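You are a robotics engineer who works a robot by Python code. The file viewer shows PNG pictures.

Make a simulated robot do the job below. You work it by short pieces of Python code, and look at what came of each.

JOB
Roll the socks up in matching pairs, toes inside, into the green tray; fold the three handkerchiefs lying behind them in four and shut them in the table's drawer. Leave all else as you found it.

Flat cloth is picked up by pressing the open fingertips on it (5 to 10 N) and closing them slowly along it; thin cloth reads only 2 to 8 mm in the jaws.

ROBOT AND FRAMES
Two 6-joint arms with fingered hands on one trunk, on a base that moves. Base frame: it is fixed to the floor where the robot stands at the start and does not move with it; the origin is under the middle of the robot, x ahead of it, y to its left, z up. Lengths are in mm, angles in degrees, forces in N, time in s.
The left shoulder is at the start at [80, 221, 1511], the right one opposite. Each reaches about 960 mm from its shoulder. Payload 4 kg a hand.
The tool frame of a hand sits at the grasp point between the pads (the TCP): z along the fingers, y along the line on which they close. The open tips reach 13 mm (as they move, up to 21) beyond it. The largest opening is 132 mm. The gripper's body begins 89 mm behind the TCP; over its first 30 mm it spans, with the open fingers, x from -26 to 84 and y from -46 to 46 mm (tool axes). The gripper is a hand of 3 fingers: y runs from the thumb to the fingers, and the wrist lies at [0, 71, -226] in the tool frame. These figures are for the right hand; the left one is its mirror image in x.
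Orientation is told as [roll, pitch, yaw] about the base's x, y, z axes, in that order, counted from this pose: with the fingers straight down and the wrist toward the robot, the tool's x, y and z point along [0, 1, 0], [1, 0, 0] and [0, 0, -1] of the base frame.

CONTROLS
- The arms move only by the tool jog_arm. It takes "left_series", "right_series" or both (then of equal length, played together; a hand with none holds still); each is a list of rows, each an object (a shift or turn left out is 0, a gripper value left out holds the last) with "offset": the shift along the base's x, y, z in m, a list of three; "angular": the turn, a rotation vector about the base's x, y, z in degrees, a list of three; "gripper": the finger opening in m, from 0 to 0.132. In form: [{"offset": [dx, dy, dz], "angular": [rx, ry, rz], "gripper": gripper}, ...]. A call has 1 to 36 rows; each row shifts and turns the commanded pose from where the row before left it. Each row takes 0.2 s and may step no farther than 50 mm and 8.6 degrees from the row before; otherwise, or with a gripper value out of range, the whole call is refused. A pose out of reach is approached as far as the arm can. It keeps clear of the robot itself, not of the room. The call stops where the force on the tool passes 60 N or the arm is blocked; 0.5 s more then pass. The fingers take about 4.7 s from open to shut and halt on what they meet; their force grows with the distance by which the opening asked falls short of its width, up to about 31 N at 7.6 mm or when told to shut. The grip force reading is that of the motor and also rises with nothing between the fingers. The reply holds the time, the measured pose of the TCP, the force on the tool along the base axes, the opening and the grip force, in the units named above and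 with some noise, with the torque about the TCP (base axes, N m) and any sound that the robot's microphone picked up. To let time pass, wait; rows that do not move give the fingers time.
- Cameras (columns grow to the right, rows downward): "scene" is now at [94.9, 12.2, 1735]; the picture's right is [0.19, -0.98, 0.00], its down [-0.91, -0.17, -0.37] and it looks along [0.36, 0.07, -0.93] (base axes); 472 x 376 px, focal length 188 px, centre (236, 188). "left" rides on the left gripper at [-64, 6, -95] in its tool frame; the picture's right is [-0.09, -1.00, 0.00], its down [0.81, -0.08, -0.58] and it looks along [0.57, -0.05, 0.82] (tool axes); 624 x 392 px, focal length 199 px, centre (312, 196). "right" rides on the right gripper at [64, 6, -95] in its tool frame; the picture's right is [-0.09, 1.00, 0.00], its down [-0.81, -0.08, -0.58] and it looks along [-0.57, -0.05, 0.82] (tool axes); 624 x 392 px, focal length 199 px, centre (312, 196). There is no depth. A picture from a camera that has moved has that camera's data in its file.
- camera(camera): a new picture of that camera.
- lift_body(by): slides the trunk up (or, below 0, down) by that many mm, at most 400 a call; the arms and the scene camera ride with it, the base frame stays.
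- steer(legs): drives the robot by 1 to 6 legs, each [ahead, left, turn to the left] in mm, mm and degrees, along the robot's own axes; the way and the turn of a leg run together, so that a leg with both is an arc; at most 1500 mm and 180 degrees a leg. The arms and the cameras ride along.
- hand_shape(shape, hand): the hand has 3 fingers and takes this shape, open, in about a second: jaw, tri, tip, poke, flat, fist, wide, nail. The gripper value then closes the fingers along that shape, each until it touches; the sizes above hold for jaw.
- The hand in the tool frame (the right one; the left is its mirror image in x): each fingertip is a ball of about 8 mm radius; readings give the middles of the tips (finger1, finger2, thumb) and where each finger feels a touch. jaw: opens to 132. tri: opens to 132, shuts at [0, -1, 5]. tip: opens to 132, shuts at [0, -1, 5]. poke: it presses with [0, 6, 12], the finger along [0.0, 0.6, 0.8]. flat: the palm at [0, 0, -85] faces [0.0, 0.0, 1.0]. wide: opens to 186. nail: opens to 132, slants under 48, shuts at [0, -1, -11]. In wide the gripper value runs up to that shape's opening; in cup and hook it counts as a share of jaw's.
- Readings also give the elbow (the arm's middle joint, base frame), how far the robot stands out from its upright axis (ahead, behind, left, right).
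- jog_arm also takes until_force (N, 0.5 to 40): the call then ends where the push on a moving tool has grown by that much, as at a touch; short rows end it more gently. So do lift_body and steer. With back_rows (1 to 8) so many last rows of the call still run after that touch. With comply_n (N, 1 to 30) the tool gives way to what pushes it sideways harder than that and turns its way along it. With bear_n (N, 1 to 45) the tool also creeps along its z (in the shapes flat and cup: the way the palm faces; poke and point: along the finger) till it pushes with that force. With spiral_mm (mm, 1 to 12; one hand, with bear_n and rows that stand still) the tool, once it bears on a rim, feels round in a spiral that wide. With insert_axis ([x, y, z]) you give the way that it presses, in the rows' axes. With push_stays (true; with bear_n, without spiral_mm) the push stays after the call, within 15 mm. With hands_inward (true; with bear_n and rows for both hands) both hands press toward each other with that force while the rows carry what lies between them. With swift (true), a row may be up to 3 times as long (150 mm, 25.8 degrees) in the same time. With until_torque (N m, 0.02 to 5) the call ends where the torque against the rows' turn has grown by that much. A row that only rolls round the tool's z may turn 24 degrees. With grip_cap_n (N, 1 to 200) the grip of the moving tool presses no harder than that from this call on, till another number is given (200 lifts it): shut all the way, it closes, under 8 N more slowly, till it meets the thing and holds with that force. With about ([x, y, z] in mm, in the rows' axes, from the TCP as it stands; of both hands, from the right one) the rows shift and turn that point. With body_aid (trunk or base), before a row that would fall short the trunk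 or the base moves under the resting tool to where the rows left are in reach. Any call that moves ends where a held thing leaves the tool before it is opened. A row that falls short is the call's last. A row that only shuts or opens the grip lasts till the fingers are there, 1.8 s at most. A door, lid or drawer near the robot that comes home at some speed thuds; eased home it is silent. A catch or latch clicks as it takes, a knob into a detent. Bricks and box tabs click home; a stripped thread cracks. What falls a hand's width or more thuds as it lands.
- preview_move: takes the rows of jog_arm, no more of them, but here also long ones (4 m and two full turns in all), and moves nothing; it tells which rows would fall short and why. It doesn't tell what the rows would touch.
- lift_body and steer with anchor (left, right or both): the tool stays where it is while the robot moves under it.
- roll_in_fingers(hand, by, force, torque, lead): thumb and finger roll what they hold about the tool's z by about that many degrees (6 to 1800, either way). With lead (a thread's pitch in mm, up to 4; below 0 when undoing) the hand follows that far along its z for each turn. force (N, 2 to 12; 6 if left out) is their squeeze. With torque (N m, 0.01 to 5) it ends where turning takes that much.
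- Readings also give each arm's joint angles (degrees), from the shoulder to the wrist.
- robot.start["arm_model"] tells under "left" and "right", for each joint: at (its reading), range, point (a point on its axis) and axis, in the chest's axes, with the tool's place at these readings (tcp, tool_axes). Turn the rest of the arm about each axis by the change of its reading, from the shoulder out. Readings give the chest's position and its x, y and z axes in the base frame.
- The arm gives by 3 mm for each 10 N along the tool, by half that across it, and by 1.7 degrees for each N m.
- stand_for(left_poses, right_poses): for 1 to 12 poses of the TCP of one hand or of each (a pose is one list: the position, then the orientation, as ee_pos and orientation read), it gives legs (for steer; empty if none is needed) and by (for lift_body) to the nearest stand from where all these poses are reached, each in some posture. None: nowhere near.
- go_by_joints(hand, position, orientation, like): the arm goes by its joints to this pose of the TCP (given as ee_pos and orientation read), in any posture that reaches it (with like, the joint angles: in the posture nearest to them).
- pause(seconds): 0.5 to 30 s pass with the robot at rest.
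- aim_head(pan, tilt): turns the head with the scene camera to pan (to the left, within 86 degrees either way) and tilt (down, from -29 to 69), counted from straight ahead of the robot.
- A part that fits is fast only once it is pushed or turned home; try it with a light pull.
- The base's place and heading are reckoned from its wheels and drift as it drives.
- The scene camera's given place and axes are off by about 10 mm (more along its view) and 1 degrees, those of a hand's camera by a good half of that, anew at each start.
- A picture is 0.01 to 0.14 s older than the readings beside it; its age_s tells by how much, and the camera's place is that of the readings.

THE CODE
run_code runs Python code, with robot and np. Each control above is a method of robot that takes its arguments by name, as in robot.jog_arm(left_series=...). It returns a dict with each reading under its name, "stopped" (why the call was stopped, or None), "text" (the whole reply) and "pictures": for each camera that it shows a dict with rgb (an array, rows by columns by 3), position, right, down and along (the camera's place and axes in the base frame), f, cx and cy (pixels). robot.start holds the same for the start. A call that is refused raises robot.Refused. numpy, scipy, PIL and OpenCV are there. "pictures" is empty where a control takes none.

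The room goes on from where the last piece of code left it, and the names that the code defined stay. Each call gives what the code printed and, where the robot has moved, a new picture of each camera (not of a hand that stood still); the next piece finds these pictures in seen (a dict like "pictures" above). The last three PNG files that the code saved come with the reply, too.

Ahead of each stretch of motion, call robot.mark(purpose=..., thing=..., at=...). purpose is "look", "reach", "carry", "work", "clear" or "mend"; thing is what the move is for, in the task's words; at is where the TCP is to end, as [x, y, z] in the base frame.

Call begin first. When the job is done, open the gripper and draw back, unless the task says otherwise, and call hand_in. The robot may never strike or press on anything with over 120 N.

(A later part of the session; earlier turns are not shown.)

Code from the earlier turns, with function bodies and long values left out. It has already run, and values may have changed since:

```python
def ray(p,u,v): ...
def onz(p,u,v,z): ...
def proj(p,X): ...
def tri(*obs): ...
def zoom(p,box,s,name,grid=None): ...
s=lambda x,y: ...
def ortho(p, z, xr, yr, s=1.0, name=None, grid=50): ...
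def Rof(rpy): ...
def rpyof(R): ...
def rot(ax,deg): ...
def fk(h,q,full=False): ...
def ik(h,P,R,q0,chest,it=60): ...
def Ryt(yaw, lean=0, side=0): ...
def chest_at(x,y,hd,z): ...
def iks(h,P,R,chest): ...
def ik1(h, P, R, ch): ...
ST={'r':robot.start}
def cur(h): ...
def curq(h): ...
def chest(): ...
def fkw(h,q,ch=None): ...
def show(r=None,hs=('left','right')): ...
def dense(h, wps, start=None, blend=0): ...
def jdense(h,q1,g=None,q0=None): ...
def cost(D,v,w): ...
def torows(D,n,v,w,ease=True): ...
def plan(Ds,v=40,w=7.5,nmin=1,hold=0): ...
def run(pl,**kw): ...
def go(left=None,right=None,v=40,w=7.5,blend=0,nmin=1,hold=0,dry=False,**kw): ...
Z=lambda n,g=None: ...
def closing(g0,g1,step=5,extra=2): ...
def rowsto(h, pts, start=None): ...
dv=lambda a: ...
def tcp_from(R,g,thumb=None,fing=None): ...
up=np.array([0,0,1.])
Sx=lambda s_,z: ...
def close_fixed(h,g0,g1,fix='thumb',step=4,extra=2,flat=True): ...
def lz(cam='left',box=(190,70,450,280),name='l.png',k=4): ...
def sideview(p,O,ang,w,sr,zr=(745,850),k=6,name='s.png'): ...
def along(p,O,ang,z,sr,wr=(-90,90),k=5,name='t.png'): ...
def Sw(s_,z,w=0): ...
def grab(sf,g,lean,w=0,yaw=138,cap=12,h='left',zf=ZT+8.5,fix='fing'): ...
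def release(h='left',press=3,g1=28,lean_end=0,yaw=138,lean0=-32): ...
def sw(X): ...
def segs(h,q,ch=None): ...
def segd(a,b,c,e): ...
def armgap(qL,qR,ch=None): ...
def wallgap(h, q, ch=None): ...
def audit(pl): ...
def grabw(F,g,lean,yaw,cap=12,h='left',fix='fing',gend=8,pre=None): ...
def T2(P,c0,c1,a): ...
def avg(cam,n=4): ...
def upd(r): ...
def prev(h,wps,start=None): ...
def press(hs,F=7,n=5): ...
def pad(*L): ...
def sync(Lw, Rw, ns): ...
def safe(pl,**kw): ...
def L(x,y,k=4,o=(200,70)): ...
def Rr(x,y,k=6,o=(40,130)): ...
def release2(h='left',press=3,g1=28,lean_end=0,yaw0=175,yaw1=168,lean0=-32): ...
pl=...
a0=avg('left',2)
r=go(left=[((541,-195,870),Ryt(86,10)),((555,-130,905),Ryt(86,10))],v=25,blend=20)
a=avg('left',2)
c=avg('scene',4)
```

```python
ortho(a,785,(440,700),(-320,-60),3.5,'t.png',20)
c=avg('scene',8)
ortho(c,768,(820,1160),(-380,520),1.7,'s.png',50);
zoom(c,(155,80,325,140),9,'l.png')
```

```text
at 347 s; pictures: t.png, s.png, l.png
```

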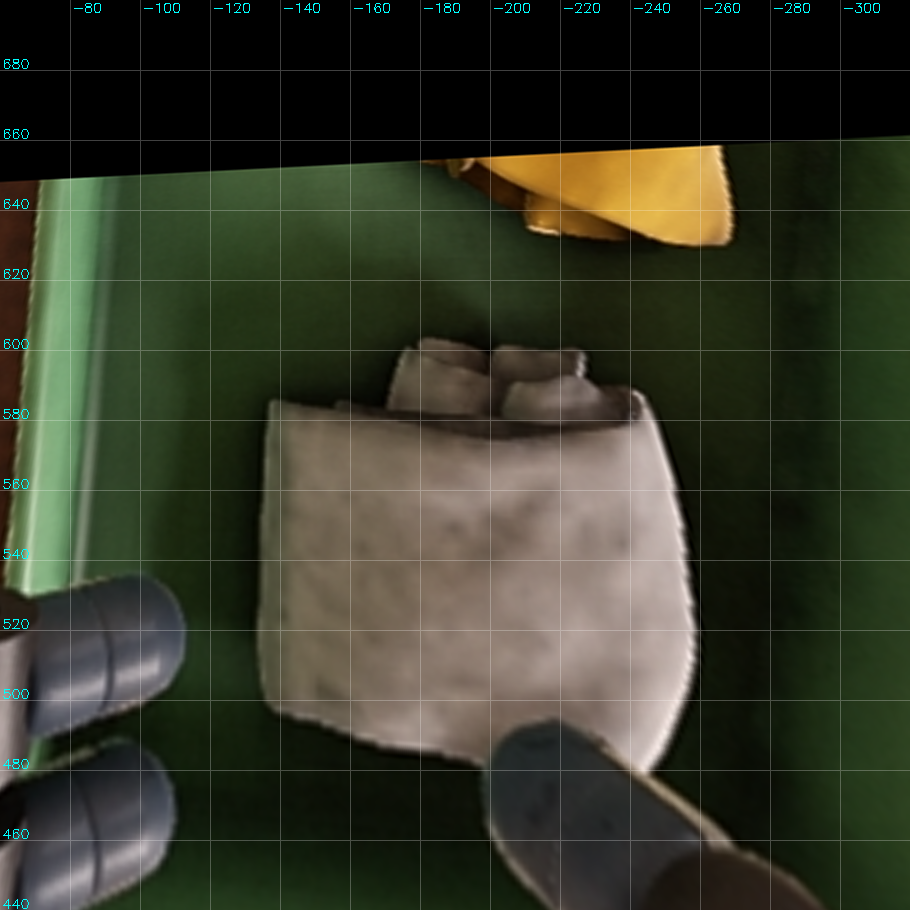

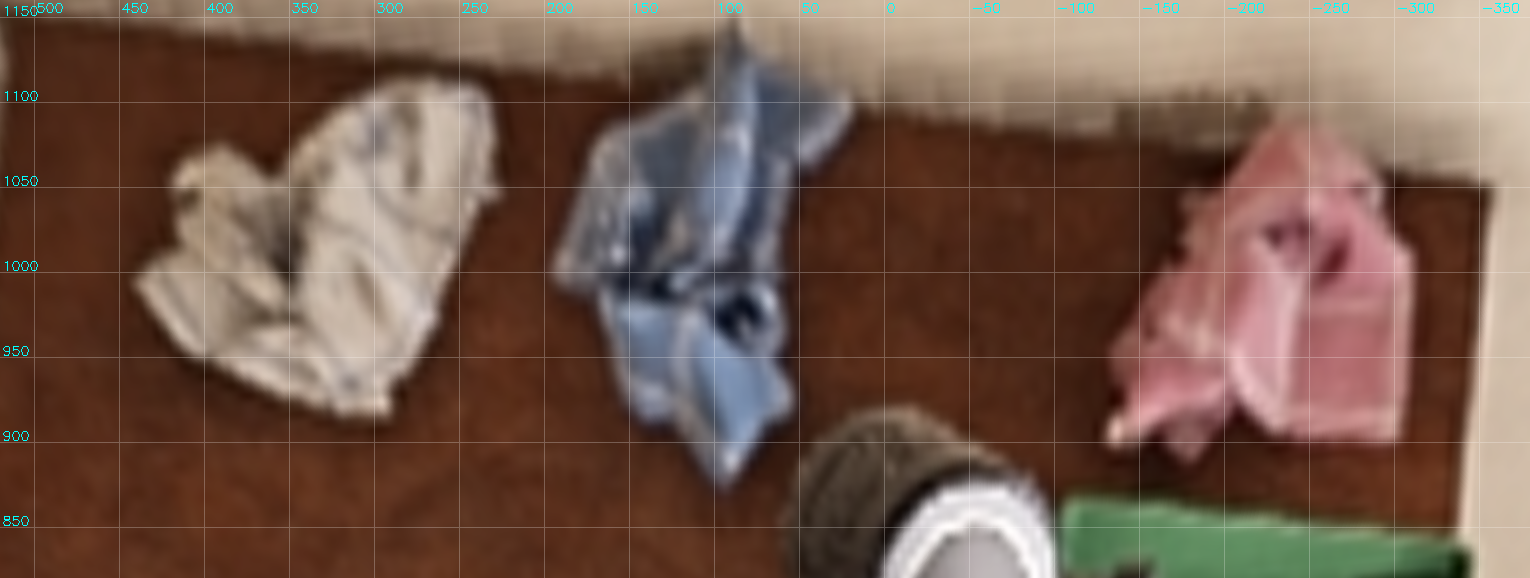

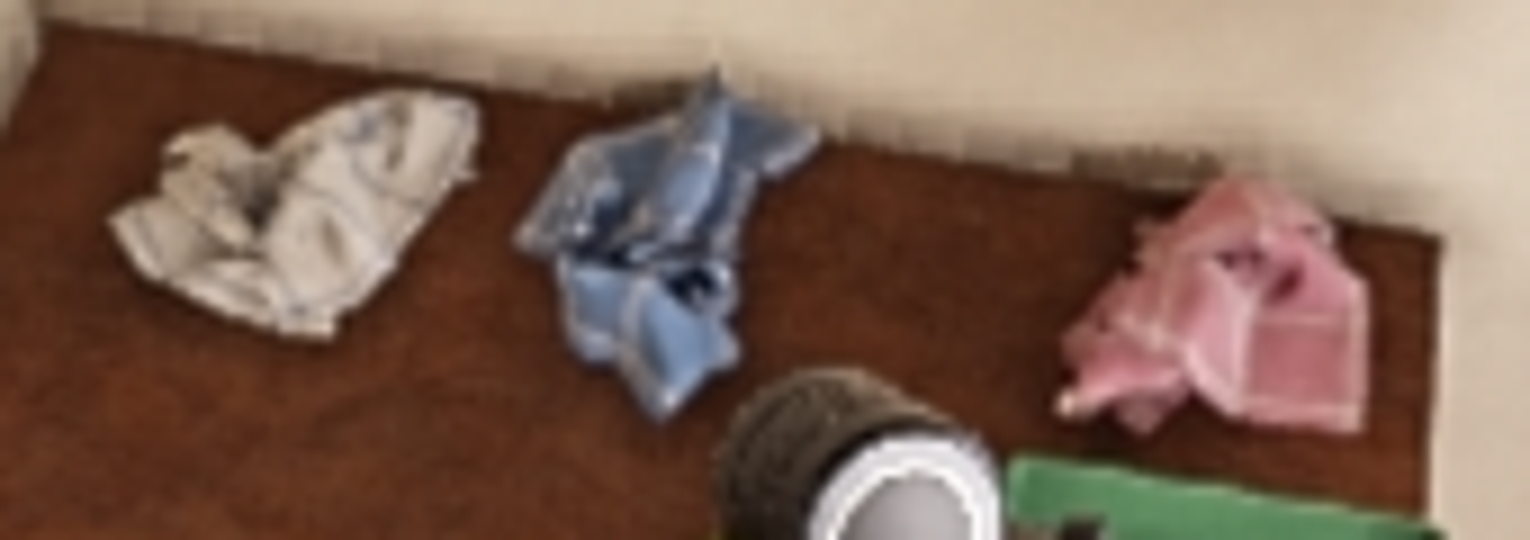

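```python
robot.mark(purpose='mend',thing='grey socks',at=[543,-188,793])
R=Ryt(87,13);g=48;F=np.array([545,-157,780.]);P=tcp_from(R,g,fing=F);print(P)
r=go(left=[(P+up*45,R,g),(P+up*10,R,g)],v=20,blend=20)
r=go(left=[(P,R,g)],v=8,until_force=8);show(r,['left'])
a=avg('left',2);c=avg('scene',4)
zoom(a,(150,0,480,320),3,'l.png');zoom(c,(240,140,330,230),11,'s.png')
```

```text
[ 543.42350638 -187.08129018  791.77797304]
t 351.0 stopped None
  left [543.8, -186.6, 794.9] [-0.2, 12.9, 87.2] F [1.3, 0.5, 8.7] gap 47.7 gf 0.1 q [-36, 5, 0, 98, 41, -70, 126]
at 352 s; pictures: scene, left, l.png, s.png
```

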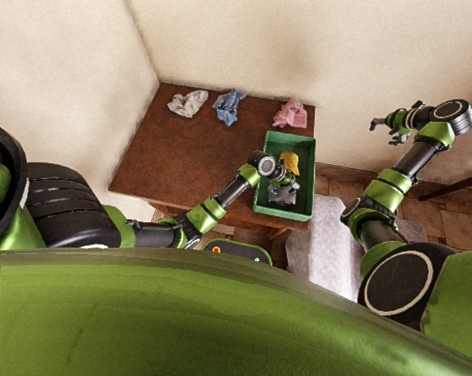

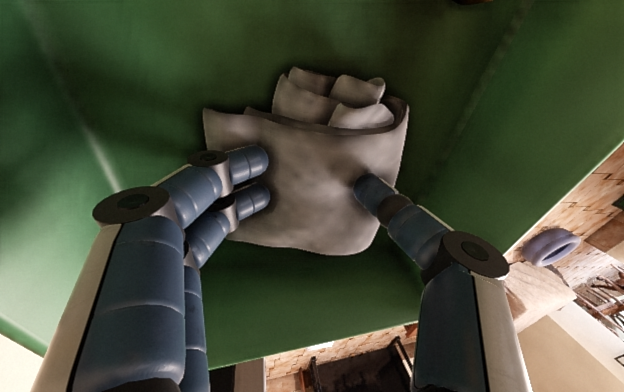

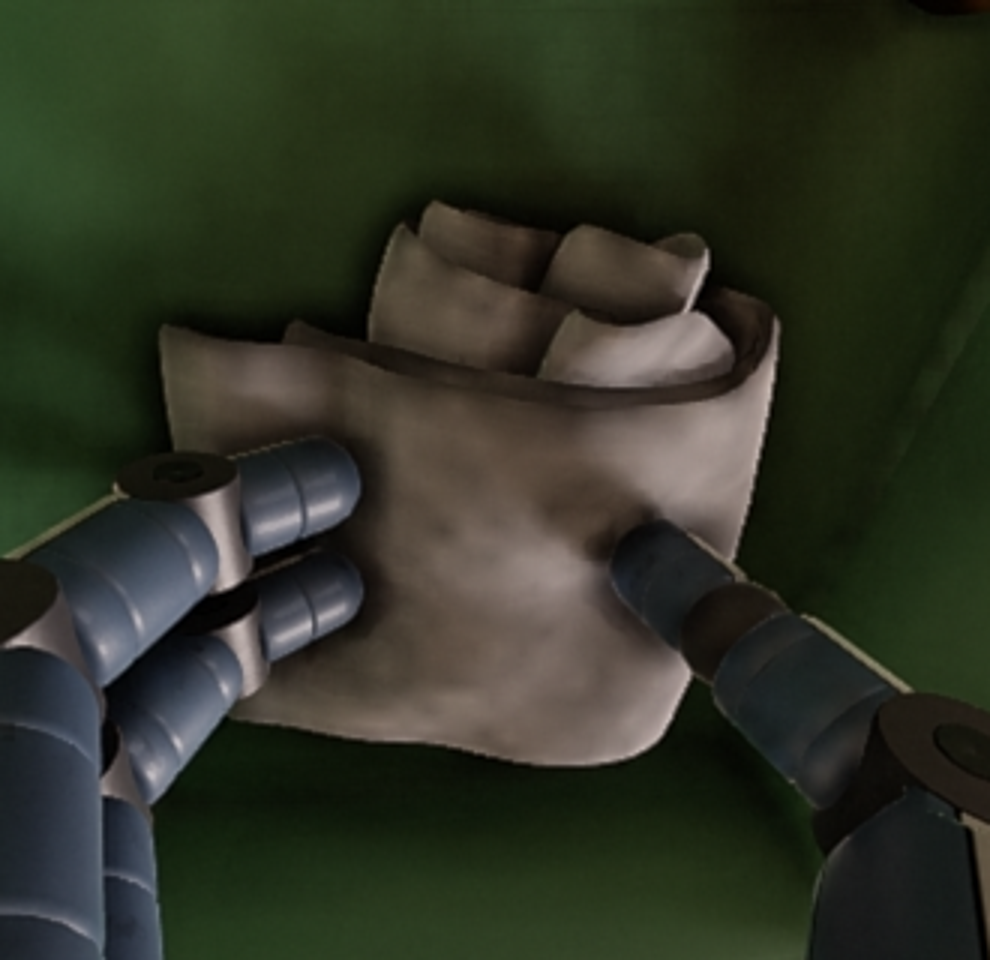

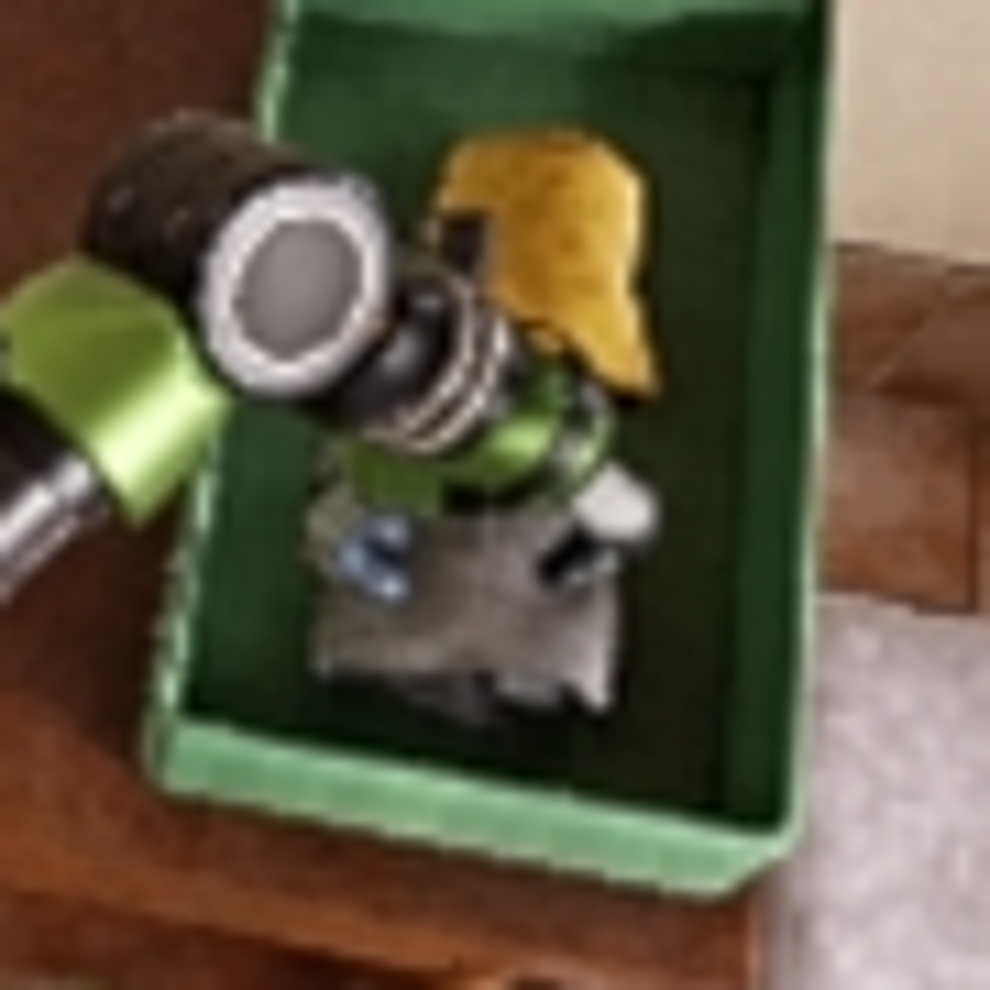

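```python
rows=close_fixed('left',48,16,0.4,extra=0,step=5)+Z(2,0)
rows[0]['offset'][2]+=0.0015
r=upd(robot.jog_arm(left_series=rows,grip_cap_n=12));show(r,['left'])
a0=avg('left',2)
P,R=cur('left')
r=go(left=[(P+[0,-8,25],Ryt(87,12)),(P+[-2,-36,58],Ryt(87,12))],v=14,blend=10);show(r,['left'])
a=avg('left',2);c=avg('scene',4)
zoom(a0,(150,0,480,320),3,'t.png');zoom(a,(150,0,480,320),3,'l.png');zoom(c,(240,140,330,230),11,'s.png')
```

```text
t 355.0 stopped None
  left [543.6, -181.0, 792.7] [-0.1, 13.1, 87.3] F [1.0, -1.0, 2.7] gap 21.8 gf 12.2 q [-35, 4, 0, 99, 42, -70, 125]
t 357.0 stopped None
  left [541.4, -217.0, 849.4] [0.2, 11.9, 86.8] F [0.7, -0.4, -0.7] gap 20.7 gf 12.2 q [-39, 10, 0, 102, 38, -75, 134]
at 358 s; pictures: scene, left, t.png, l.png, s.png
```

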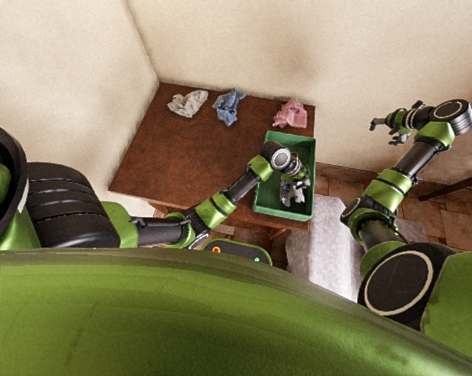

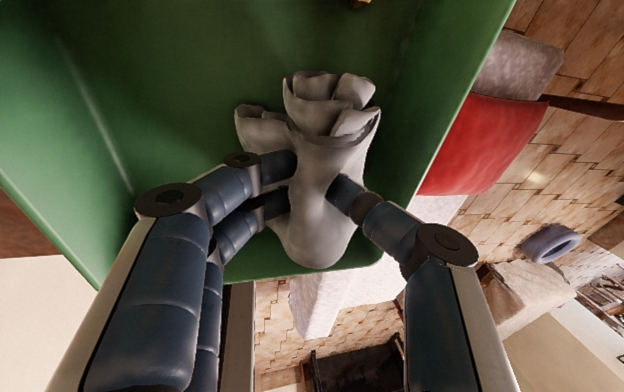

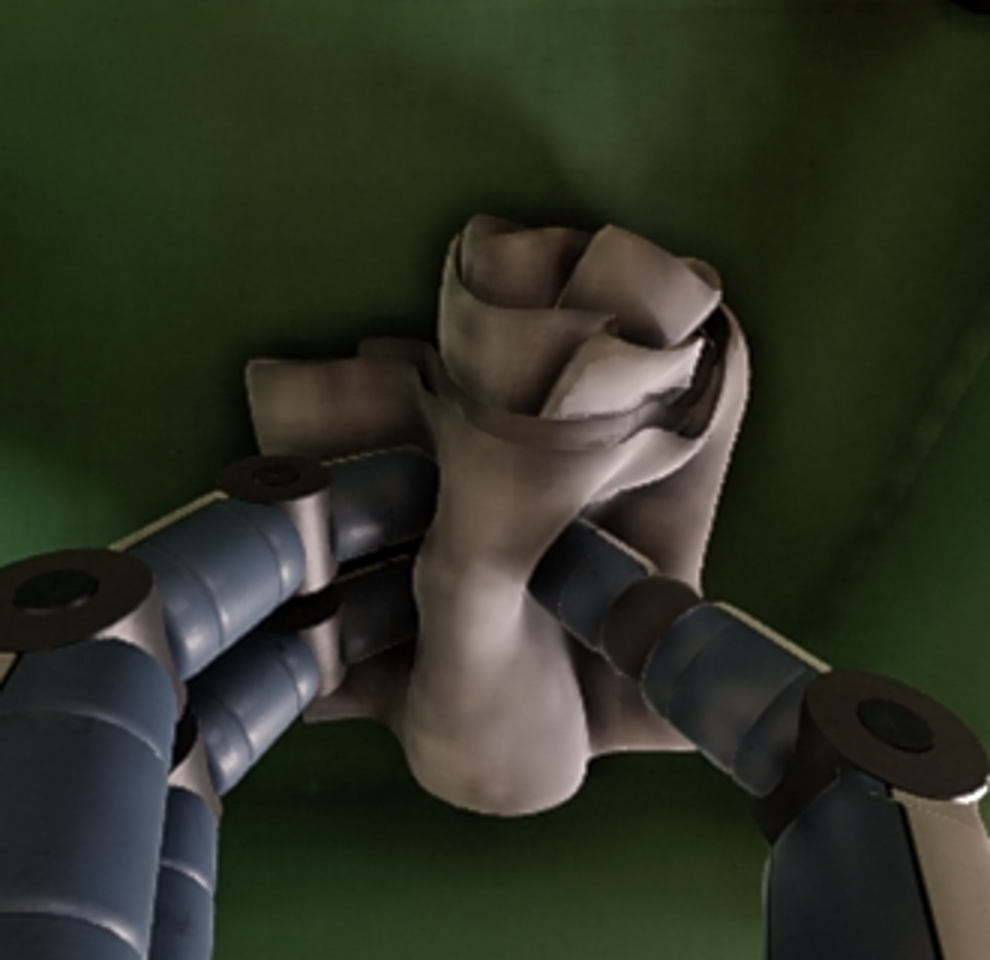

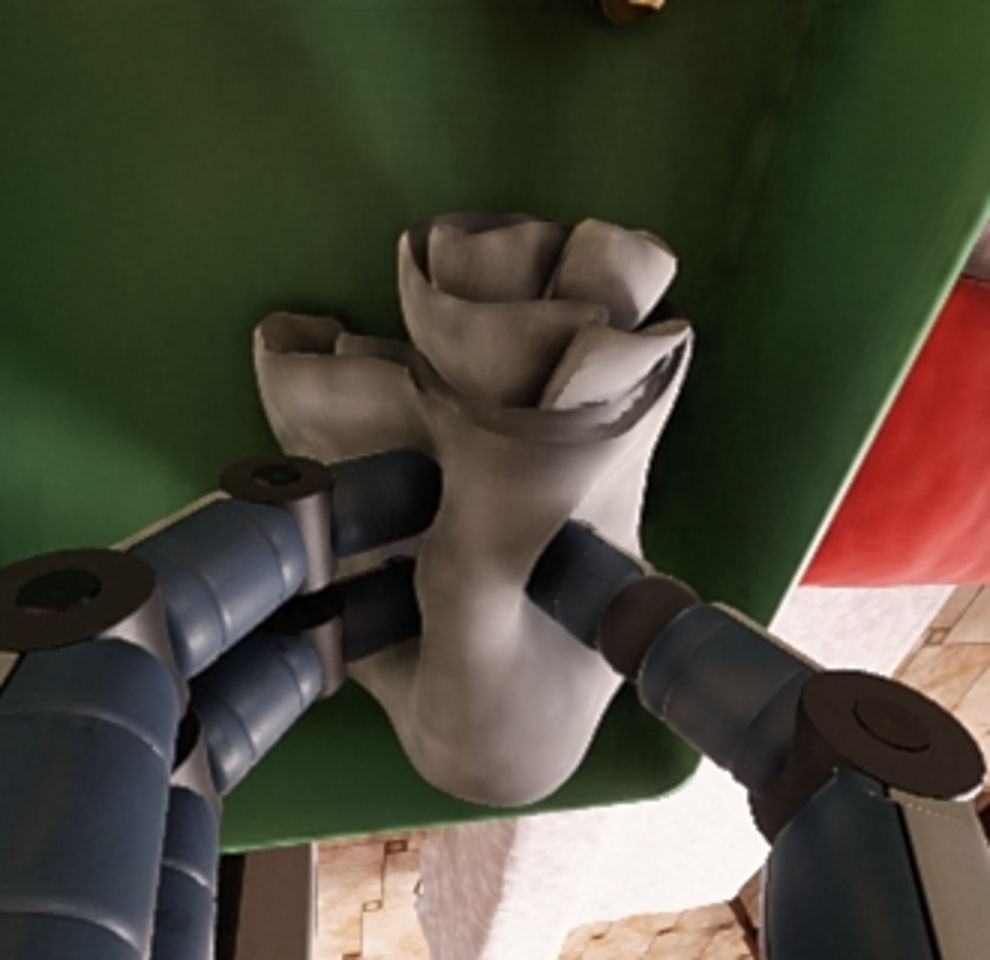

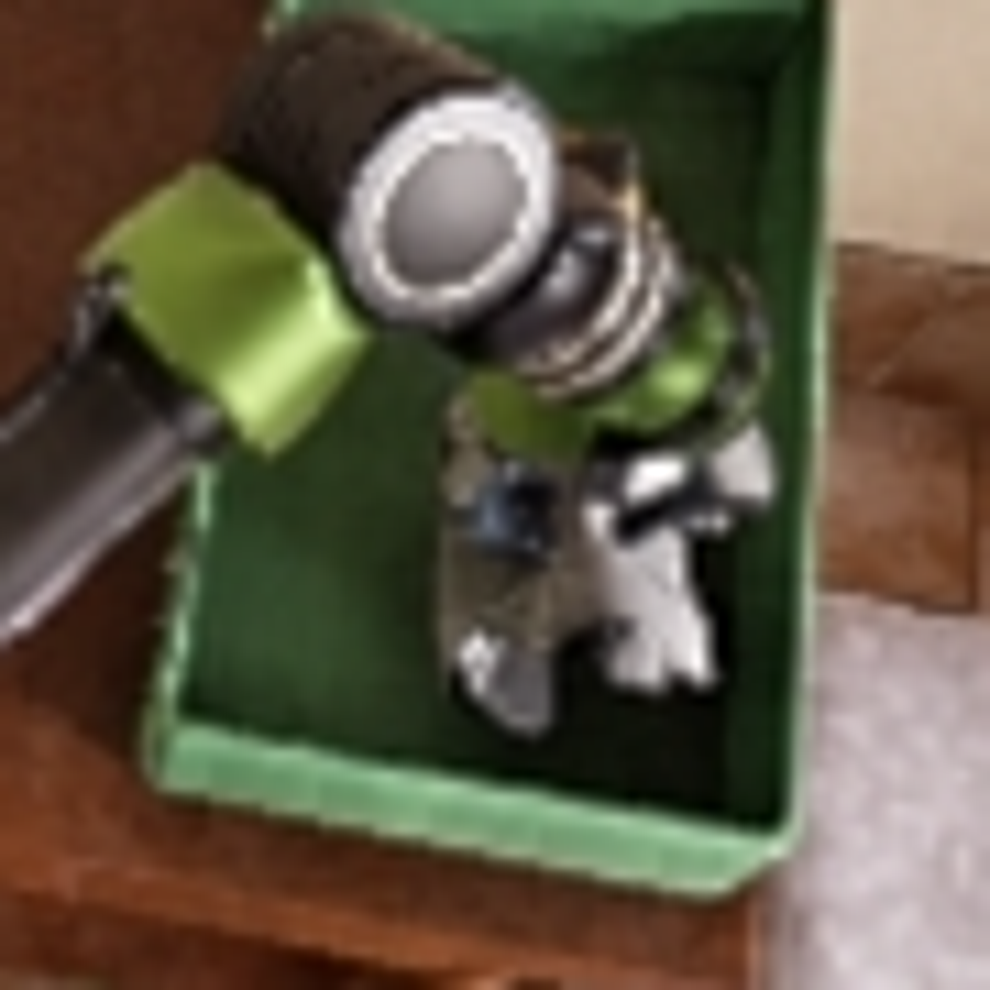

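```python
r=go(left=[((541,-226,842),Ryt(87,28)),((542,-205,820),Ryt(87,28)),((544,-176,803),Ryt(87,24))],v=12,blend=10);show(r,['left'])
a=avg('left',2);c=avg('scene',4)
zoom(a,(150,0,480,320),3,'l.png');zoom(c,(240,140,330,230),11,'s.png')
```

```text
t 362.7 stopped None
  left [543.6, -176.4, 803.3] [0.0, 24.3, 87.3] F [1.5, -1.6, 0.2] gap 18.9 gf 12.1 q [-30, 1, 0, 101, 55, -66, 116]
at 364 s; pictures: scene, left, l.png, s.png
```

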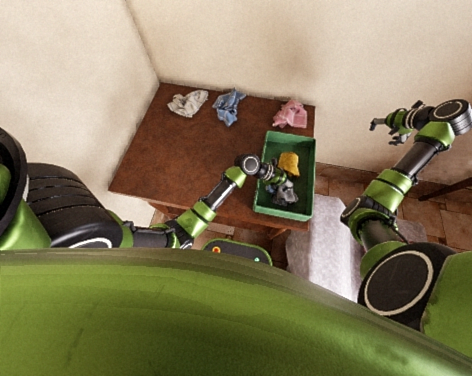

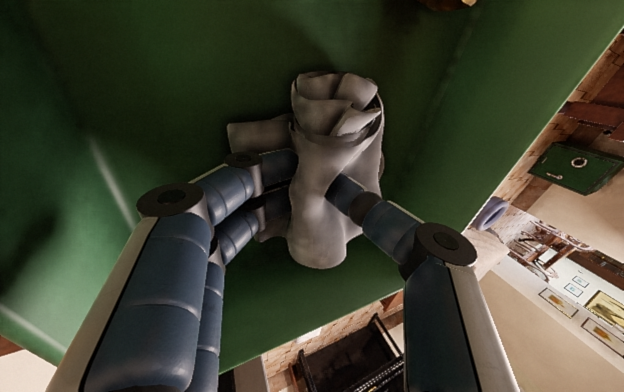

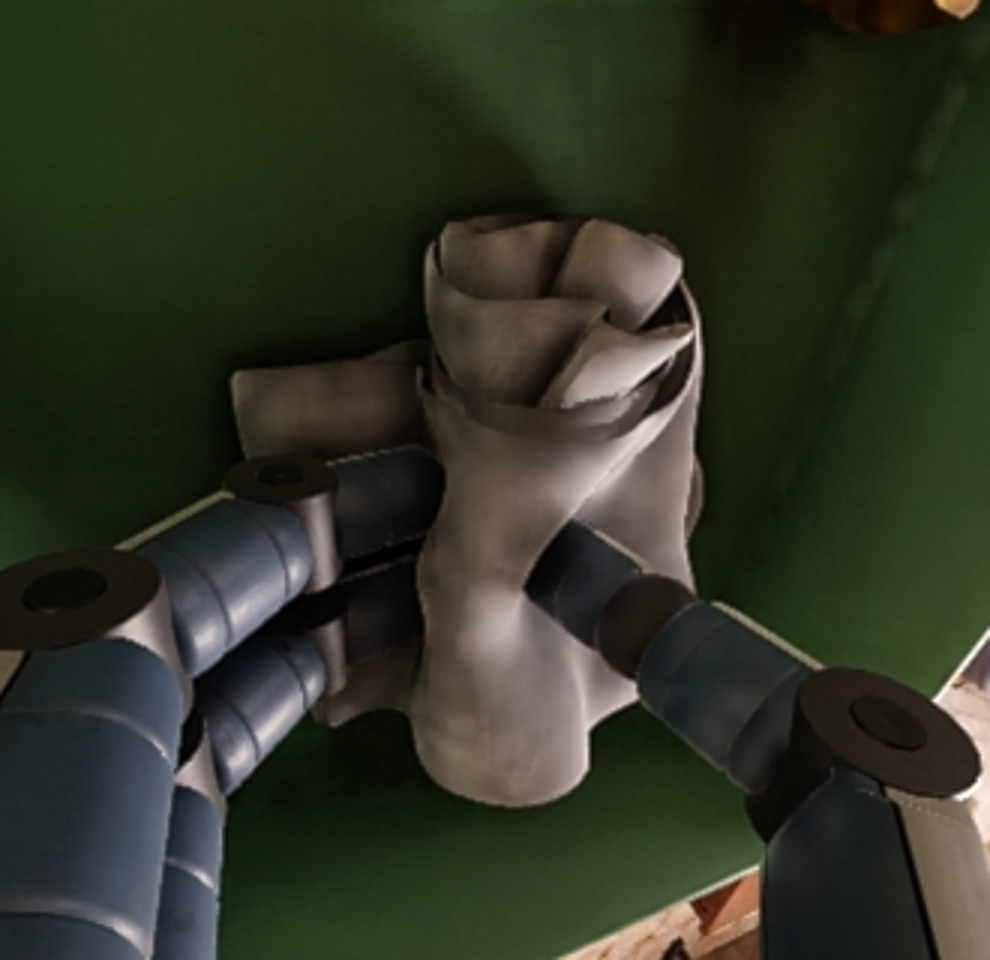

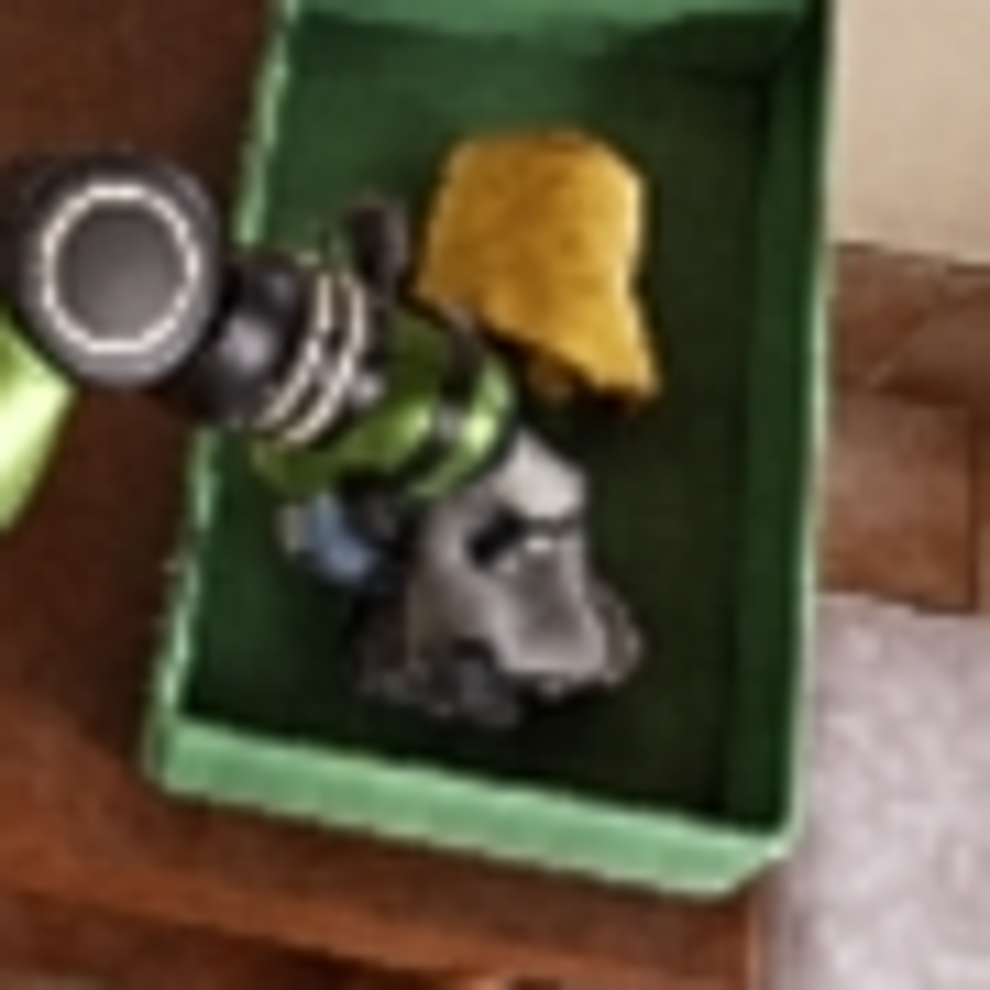

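```python
pl=plan({'left':dense('left',[((544,-172,818),Ryt(87,0)),((544,-184,822),Ryt(87,-24)),((544,-198,812),Ryt(87,-36))],blend=8)},v=12)
r=safe(pl);show(r,['left'])
a=avg('left',2);c=avg('scene',4)
zoom(a,(150,0,480,320),3,'l.png');zoom(c,(240,140,330,230),11,'s.png')
```

```text
rows 10 min arm gap 70 (row 9), wall gap 236, min z L 805 R 947
t 369.0 stopped None
  left [544.3, -197.4, 812.0] [0.0, -36.5, 86.9] F [-2.0, 0.5, 0.1] gap 18.5 gf 12.4 q [-52, 30, 0, 69, 2, -96, 145]
at 370 s; pictures: scene, left, l.png, s.png
```

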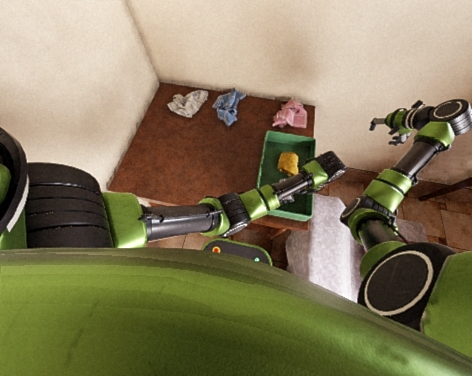

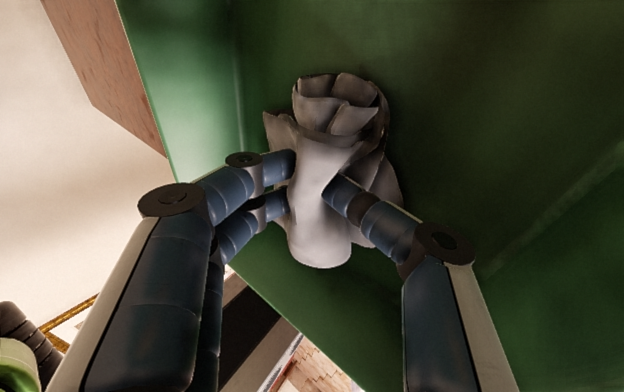

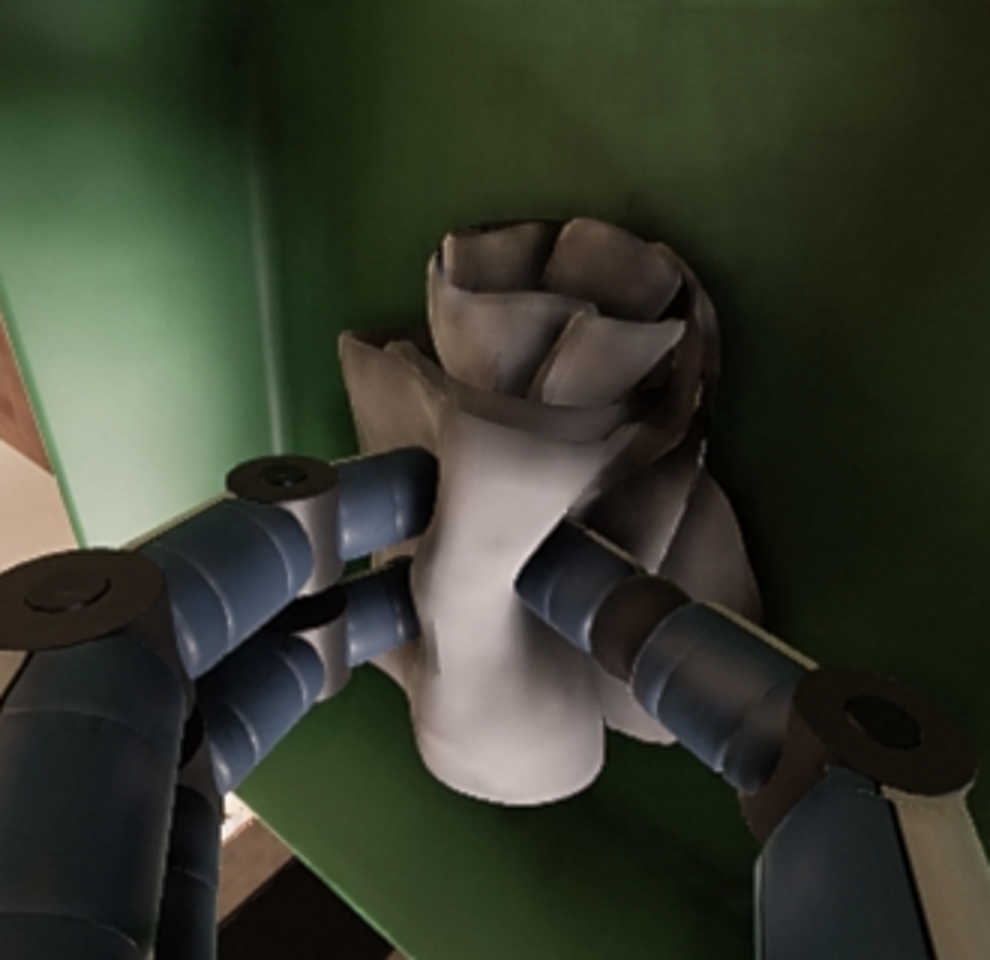

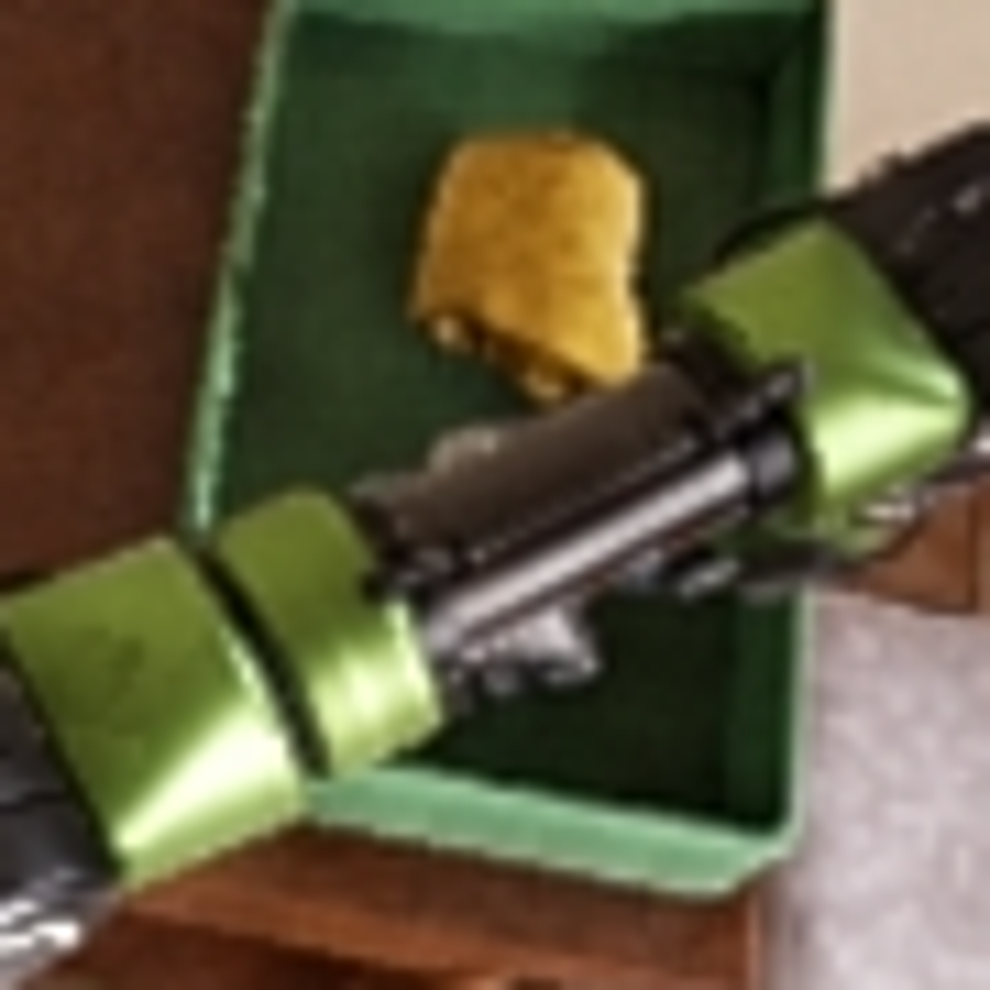

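```python
r=go(left=[((544,-200,803),Ryt(87,-33))],v=8);show(r,['left'])
robot.mark(purpose='clear',thing='grey socks',at=[560,-150,900])
r=release2(press=3,lean0=-33,lean_end=-10,yaw0=87,yaw1=87,g1=46);show(r,['left'])
r=go(left=[((546,-200,870),Ryt(86,6)),((570,-150,915),Ryt(86,8))],v=25,blend=20);show(r,['left'])
a=avg('left',2);c=avg('scene',4)
zoom(a,(200,0,500,300),3.3,'l.png');zoom(c,(240,140,330,230),11,'s.png');ortho(a,785,(440,700),(-320,-60),3.5,'t.png',20);
```

```text
t 373.8 stopped None
  left [543.9, -200.4, 803.5] [0.0, -32.8, 86.9] F [-1.4, 0.4, 1.1] gap 18.5 gf 11.5 q [-52, 29, 0, 71, 4, -93, 145]
t 375.9 stopped None
  left [542.7, -217.9, 825.9] [-0.1, -1.9, 86.8] F [0.4, -0.6, -0.7] gap 45.1 gf 0.0 q [-44, 16, 0, 94, 25, -81, 139]
t 377.6 stopped None
  left [570.1, -149.9, 914.3] [-0.1, 8.0, 86.3] F [0.4, -1.0, -0.2] gap 45.1 gf 0.2 q [-32, 12, 0, 112, 38, -92, 136]
at 378 s; pictures: scene, left, l.png, s.png, t.png
```

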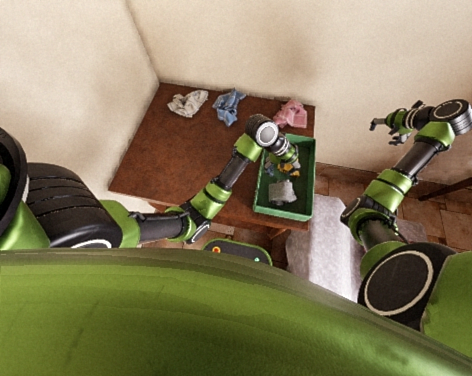

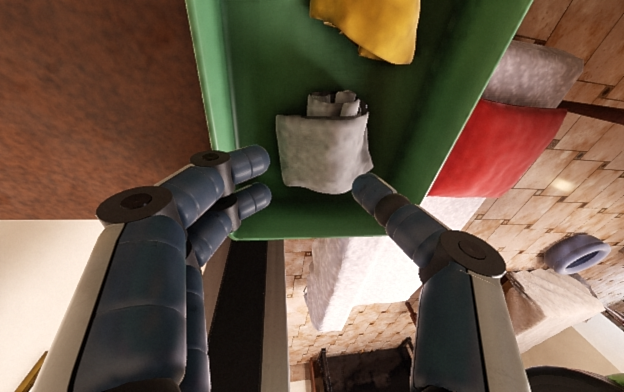

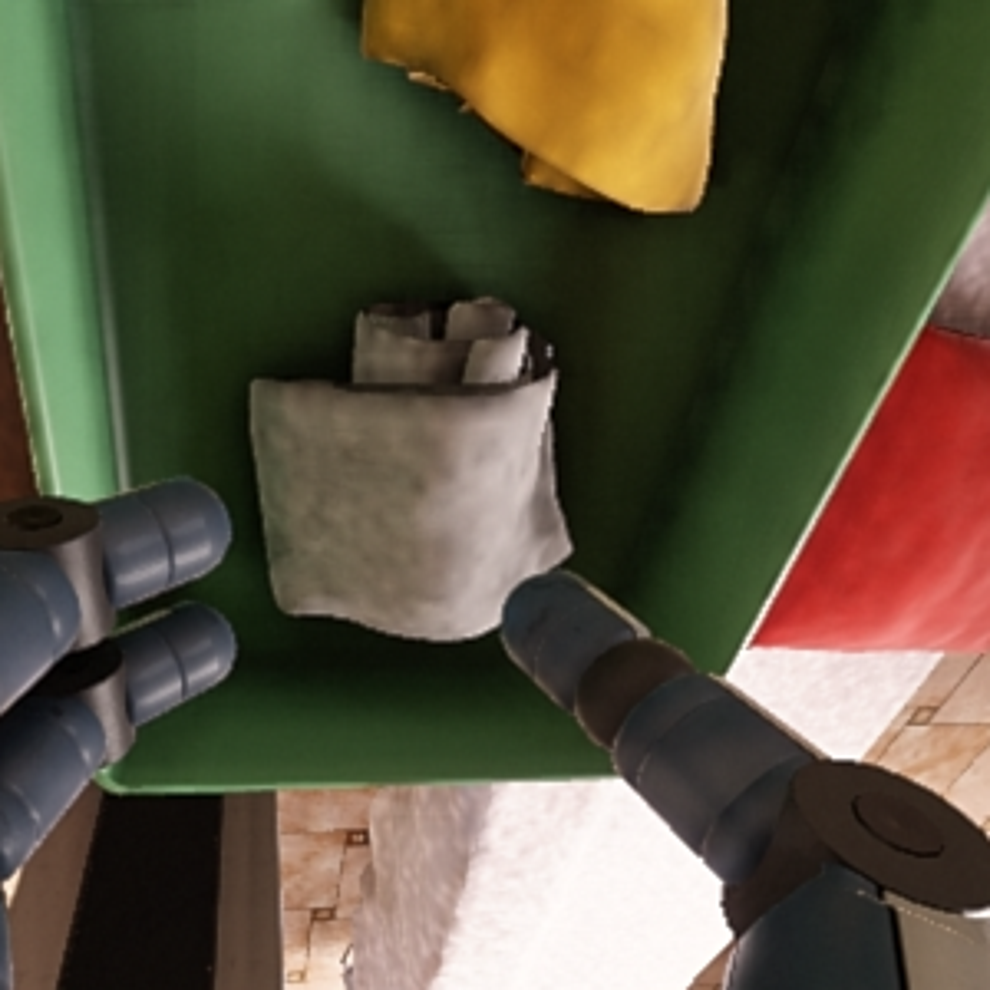

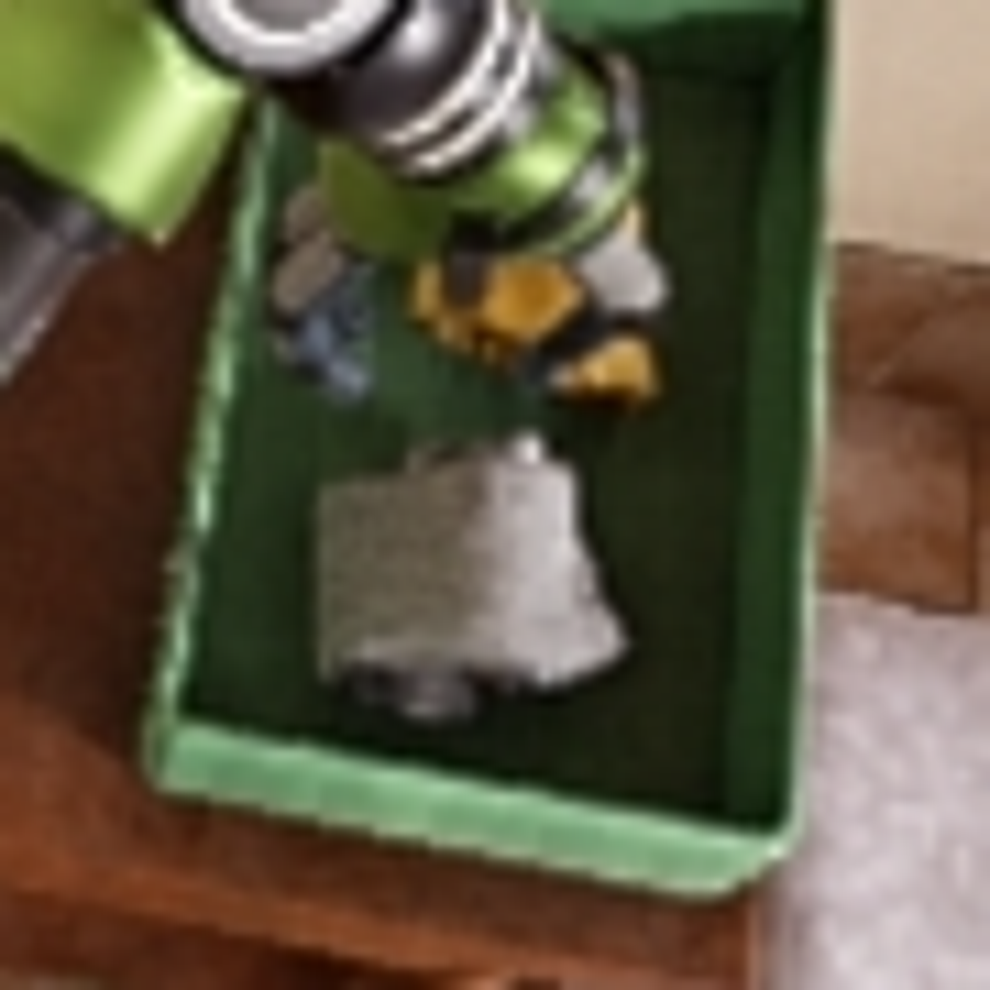

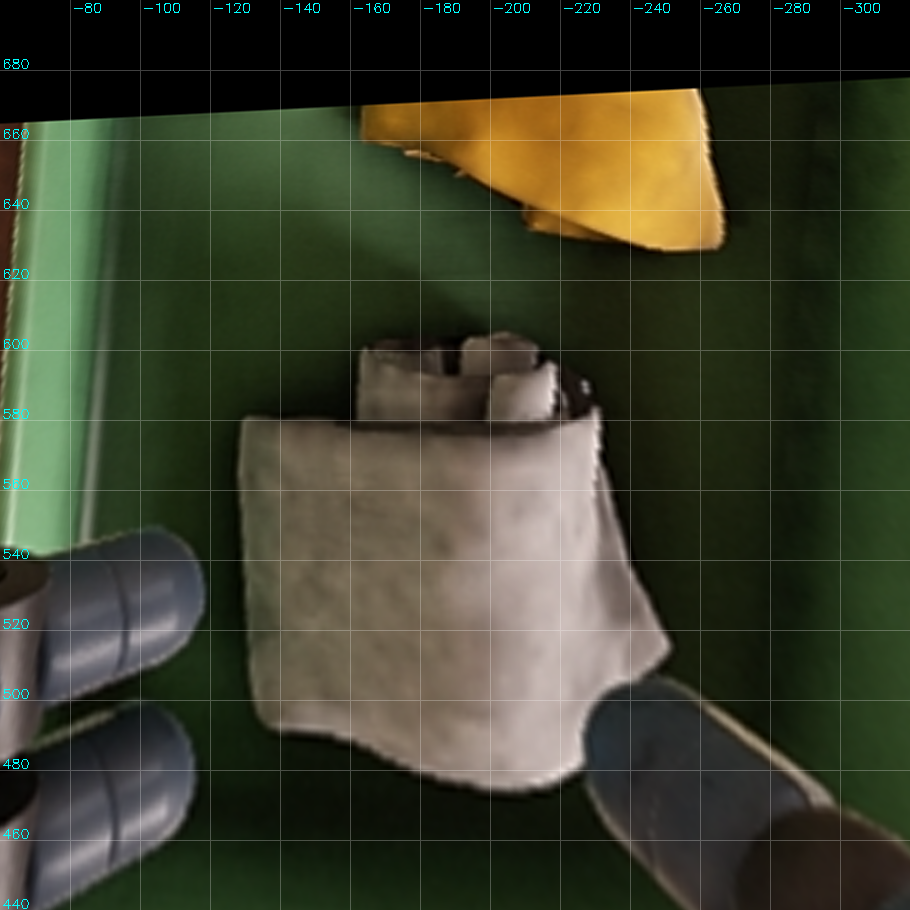

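```python
print(ST['r'].keys())
print({k:v for k,v in ST['r'].items() if 'stand' in k or 'base' in k or 'chest' in k or 'out' in k})
zoom(a,(130,220,400,392),4,'l.png')
# column edges on planes
for px in [(216,391),(226,391),(265,391),(285,391),(236,243),(243,243),(268,243),(284,243)]:
    o,dd=ray(a,*px);print(px,[ (o+dd*(x-o[0])/dd[0]).round() for x in (130,200)])
zoom(c,(90,170,330,290),6,'s.png')
```

```text
dict_keys(['stopped', 'text', 'time', 'left_ee_pos', 'left_orientation', 'left_wrist_force', 'left_moment', 'left_finger_gap', 'left_grip_force', 'left_shape', 'left_fingertips', 'left_joint angles', 'left_elbow', 'right_ee_pos', 'right_orientation', 'right_wrist_force', 'right_moment', 'right_finger_gap', 'right_grip_force', 'right_shape', 'right_fingertips', 'right_joint angles', 'right_elbow', 'trunk travel left (down, up)', 'robot x, y, heading', 'stands out', 'chest position', 'chest axes', 'head pan, tilt', 'pictures', 'arm_model', "left joints allow a turn about the tool's z of", "right joints allow a turn about the tool's z of", 'left_mean force', 'right_mean force', 'left_touch', 'stopped in row 4 (left hand)', 'left hand out of reach, approached as far as the arm can', 'stopped in row 10 (left hand)', 'stopped in row 6 (left hand)'])
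{'stands out': [710.0, 290.0, 320.0, 560.0], 'chest position': [139.5, -7.2, 1325.8], 'chest axes': [[0.9954, -0.0956, -0.0026], [0.0956, 0.9954, 0.0012], [0.0025, -0.0015, 1.0]], "left joints allow a turn about the tool's z of": [40.0, -30.0], "right joints allow a turn about the tool's z of": [80.0, -30.0], 'left hand out of reach, approached as far as the arm can': "row 5 (row 5: the arm would meet the robot's body; short by 6.0 mm and 0.0 degrees)"}
(216, 391) [array([130.,  12., 897.]), array([200.,  -9., 912.])]
(226, 391) [array([130.,  -6., 899.]), array([200., -24., 914.])]
(265, 391) [array([130., -76., 909.]), array([200., -84., 923.])]
(285, 391) [array([ 130., -113.,  914.]), array([ 200., -116.,  927.])]
(236, 243) [array([130.,  34., 544.]), array([200.,  10., 608.])]
(243, 243) [array([130.,  12., 546.]), array([200.,  -9., 610.])]
(268, 243) [array([130., -68., 555.]), array([200., -77., 618.])]
(284, 243) [array([ 130., -120.,  561.]), array([ 200., -122.,  623.])]
at 378 s; pictures: l.png, s.png
```

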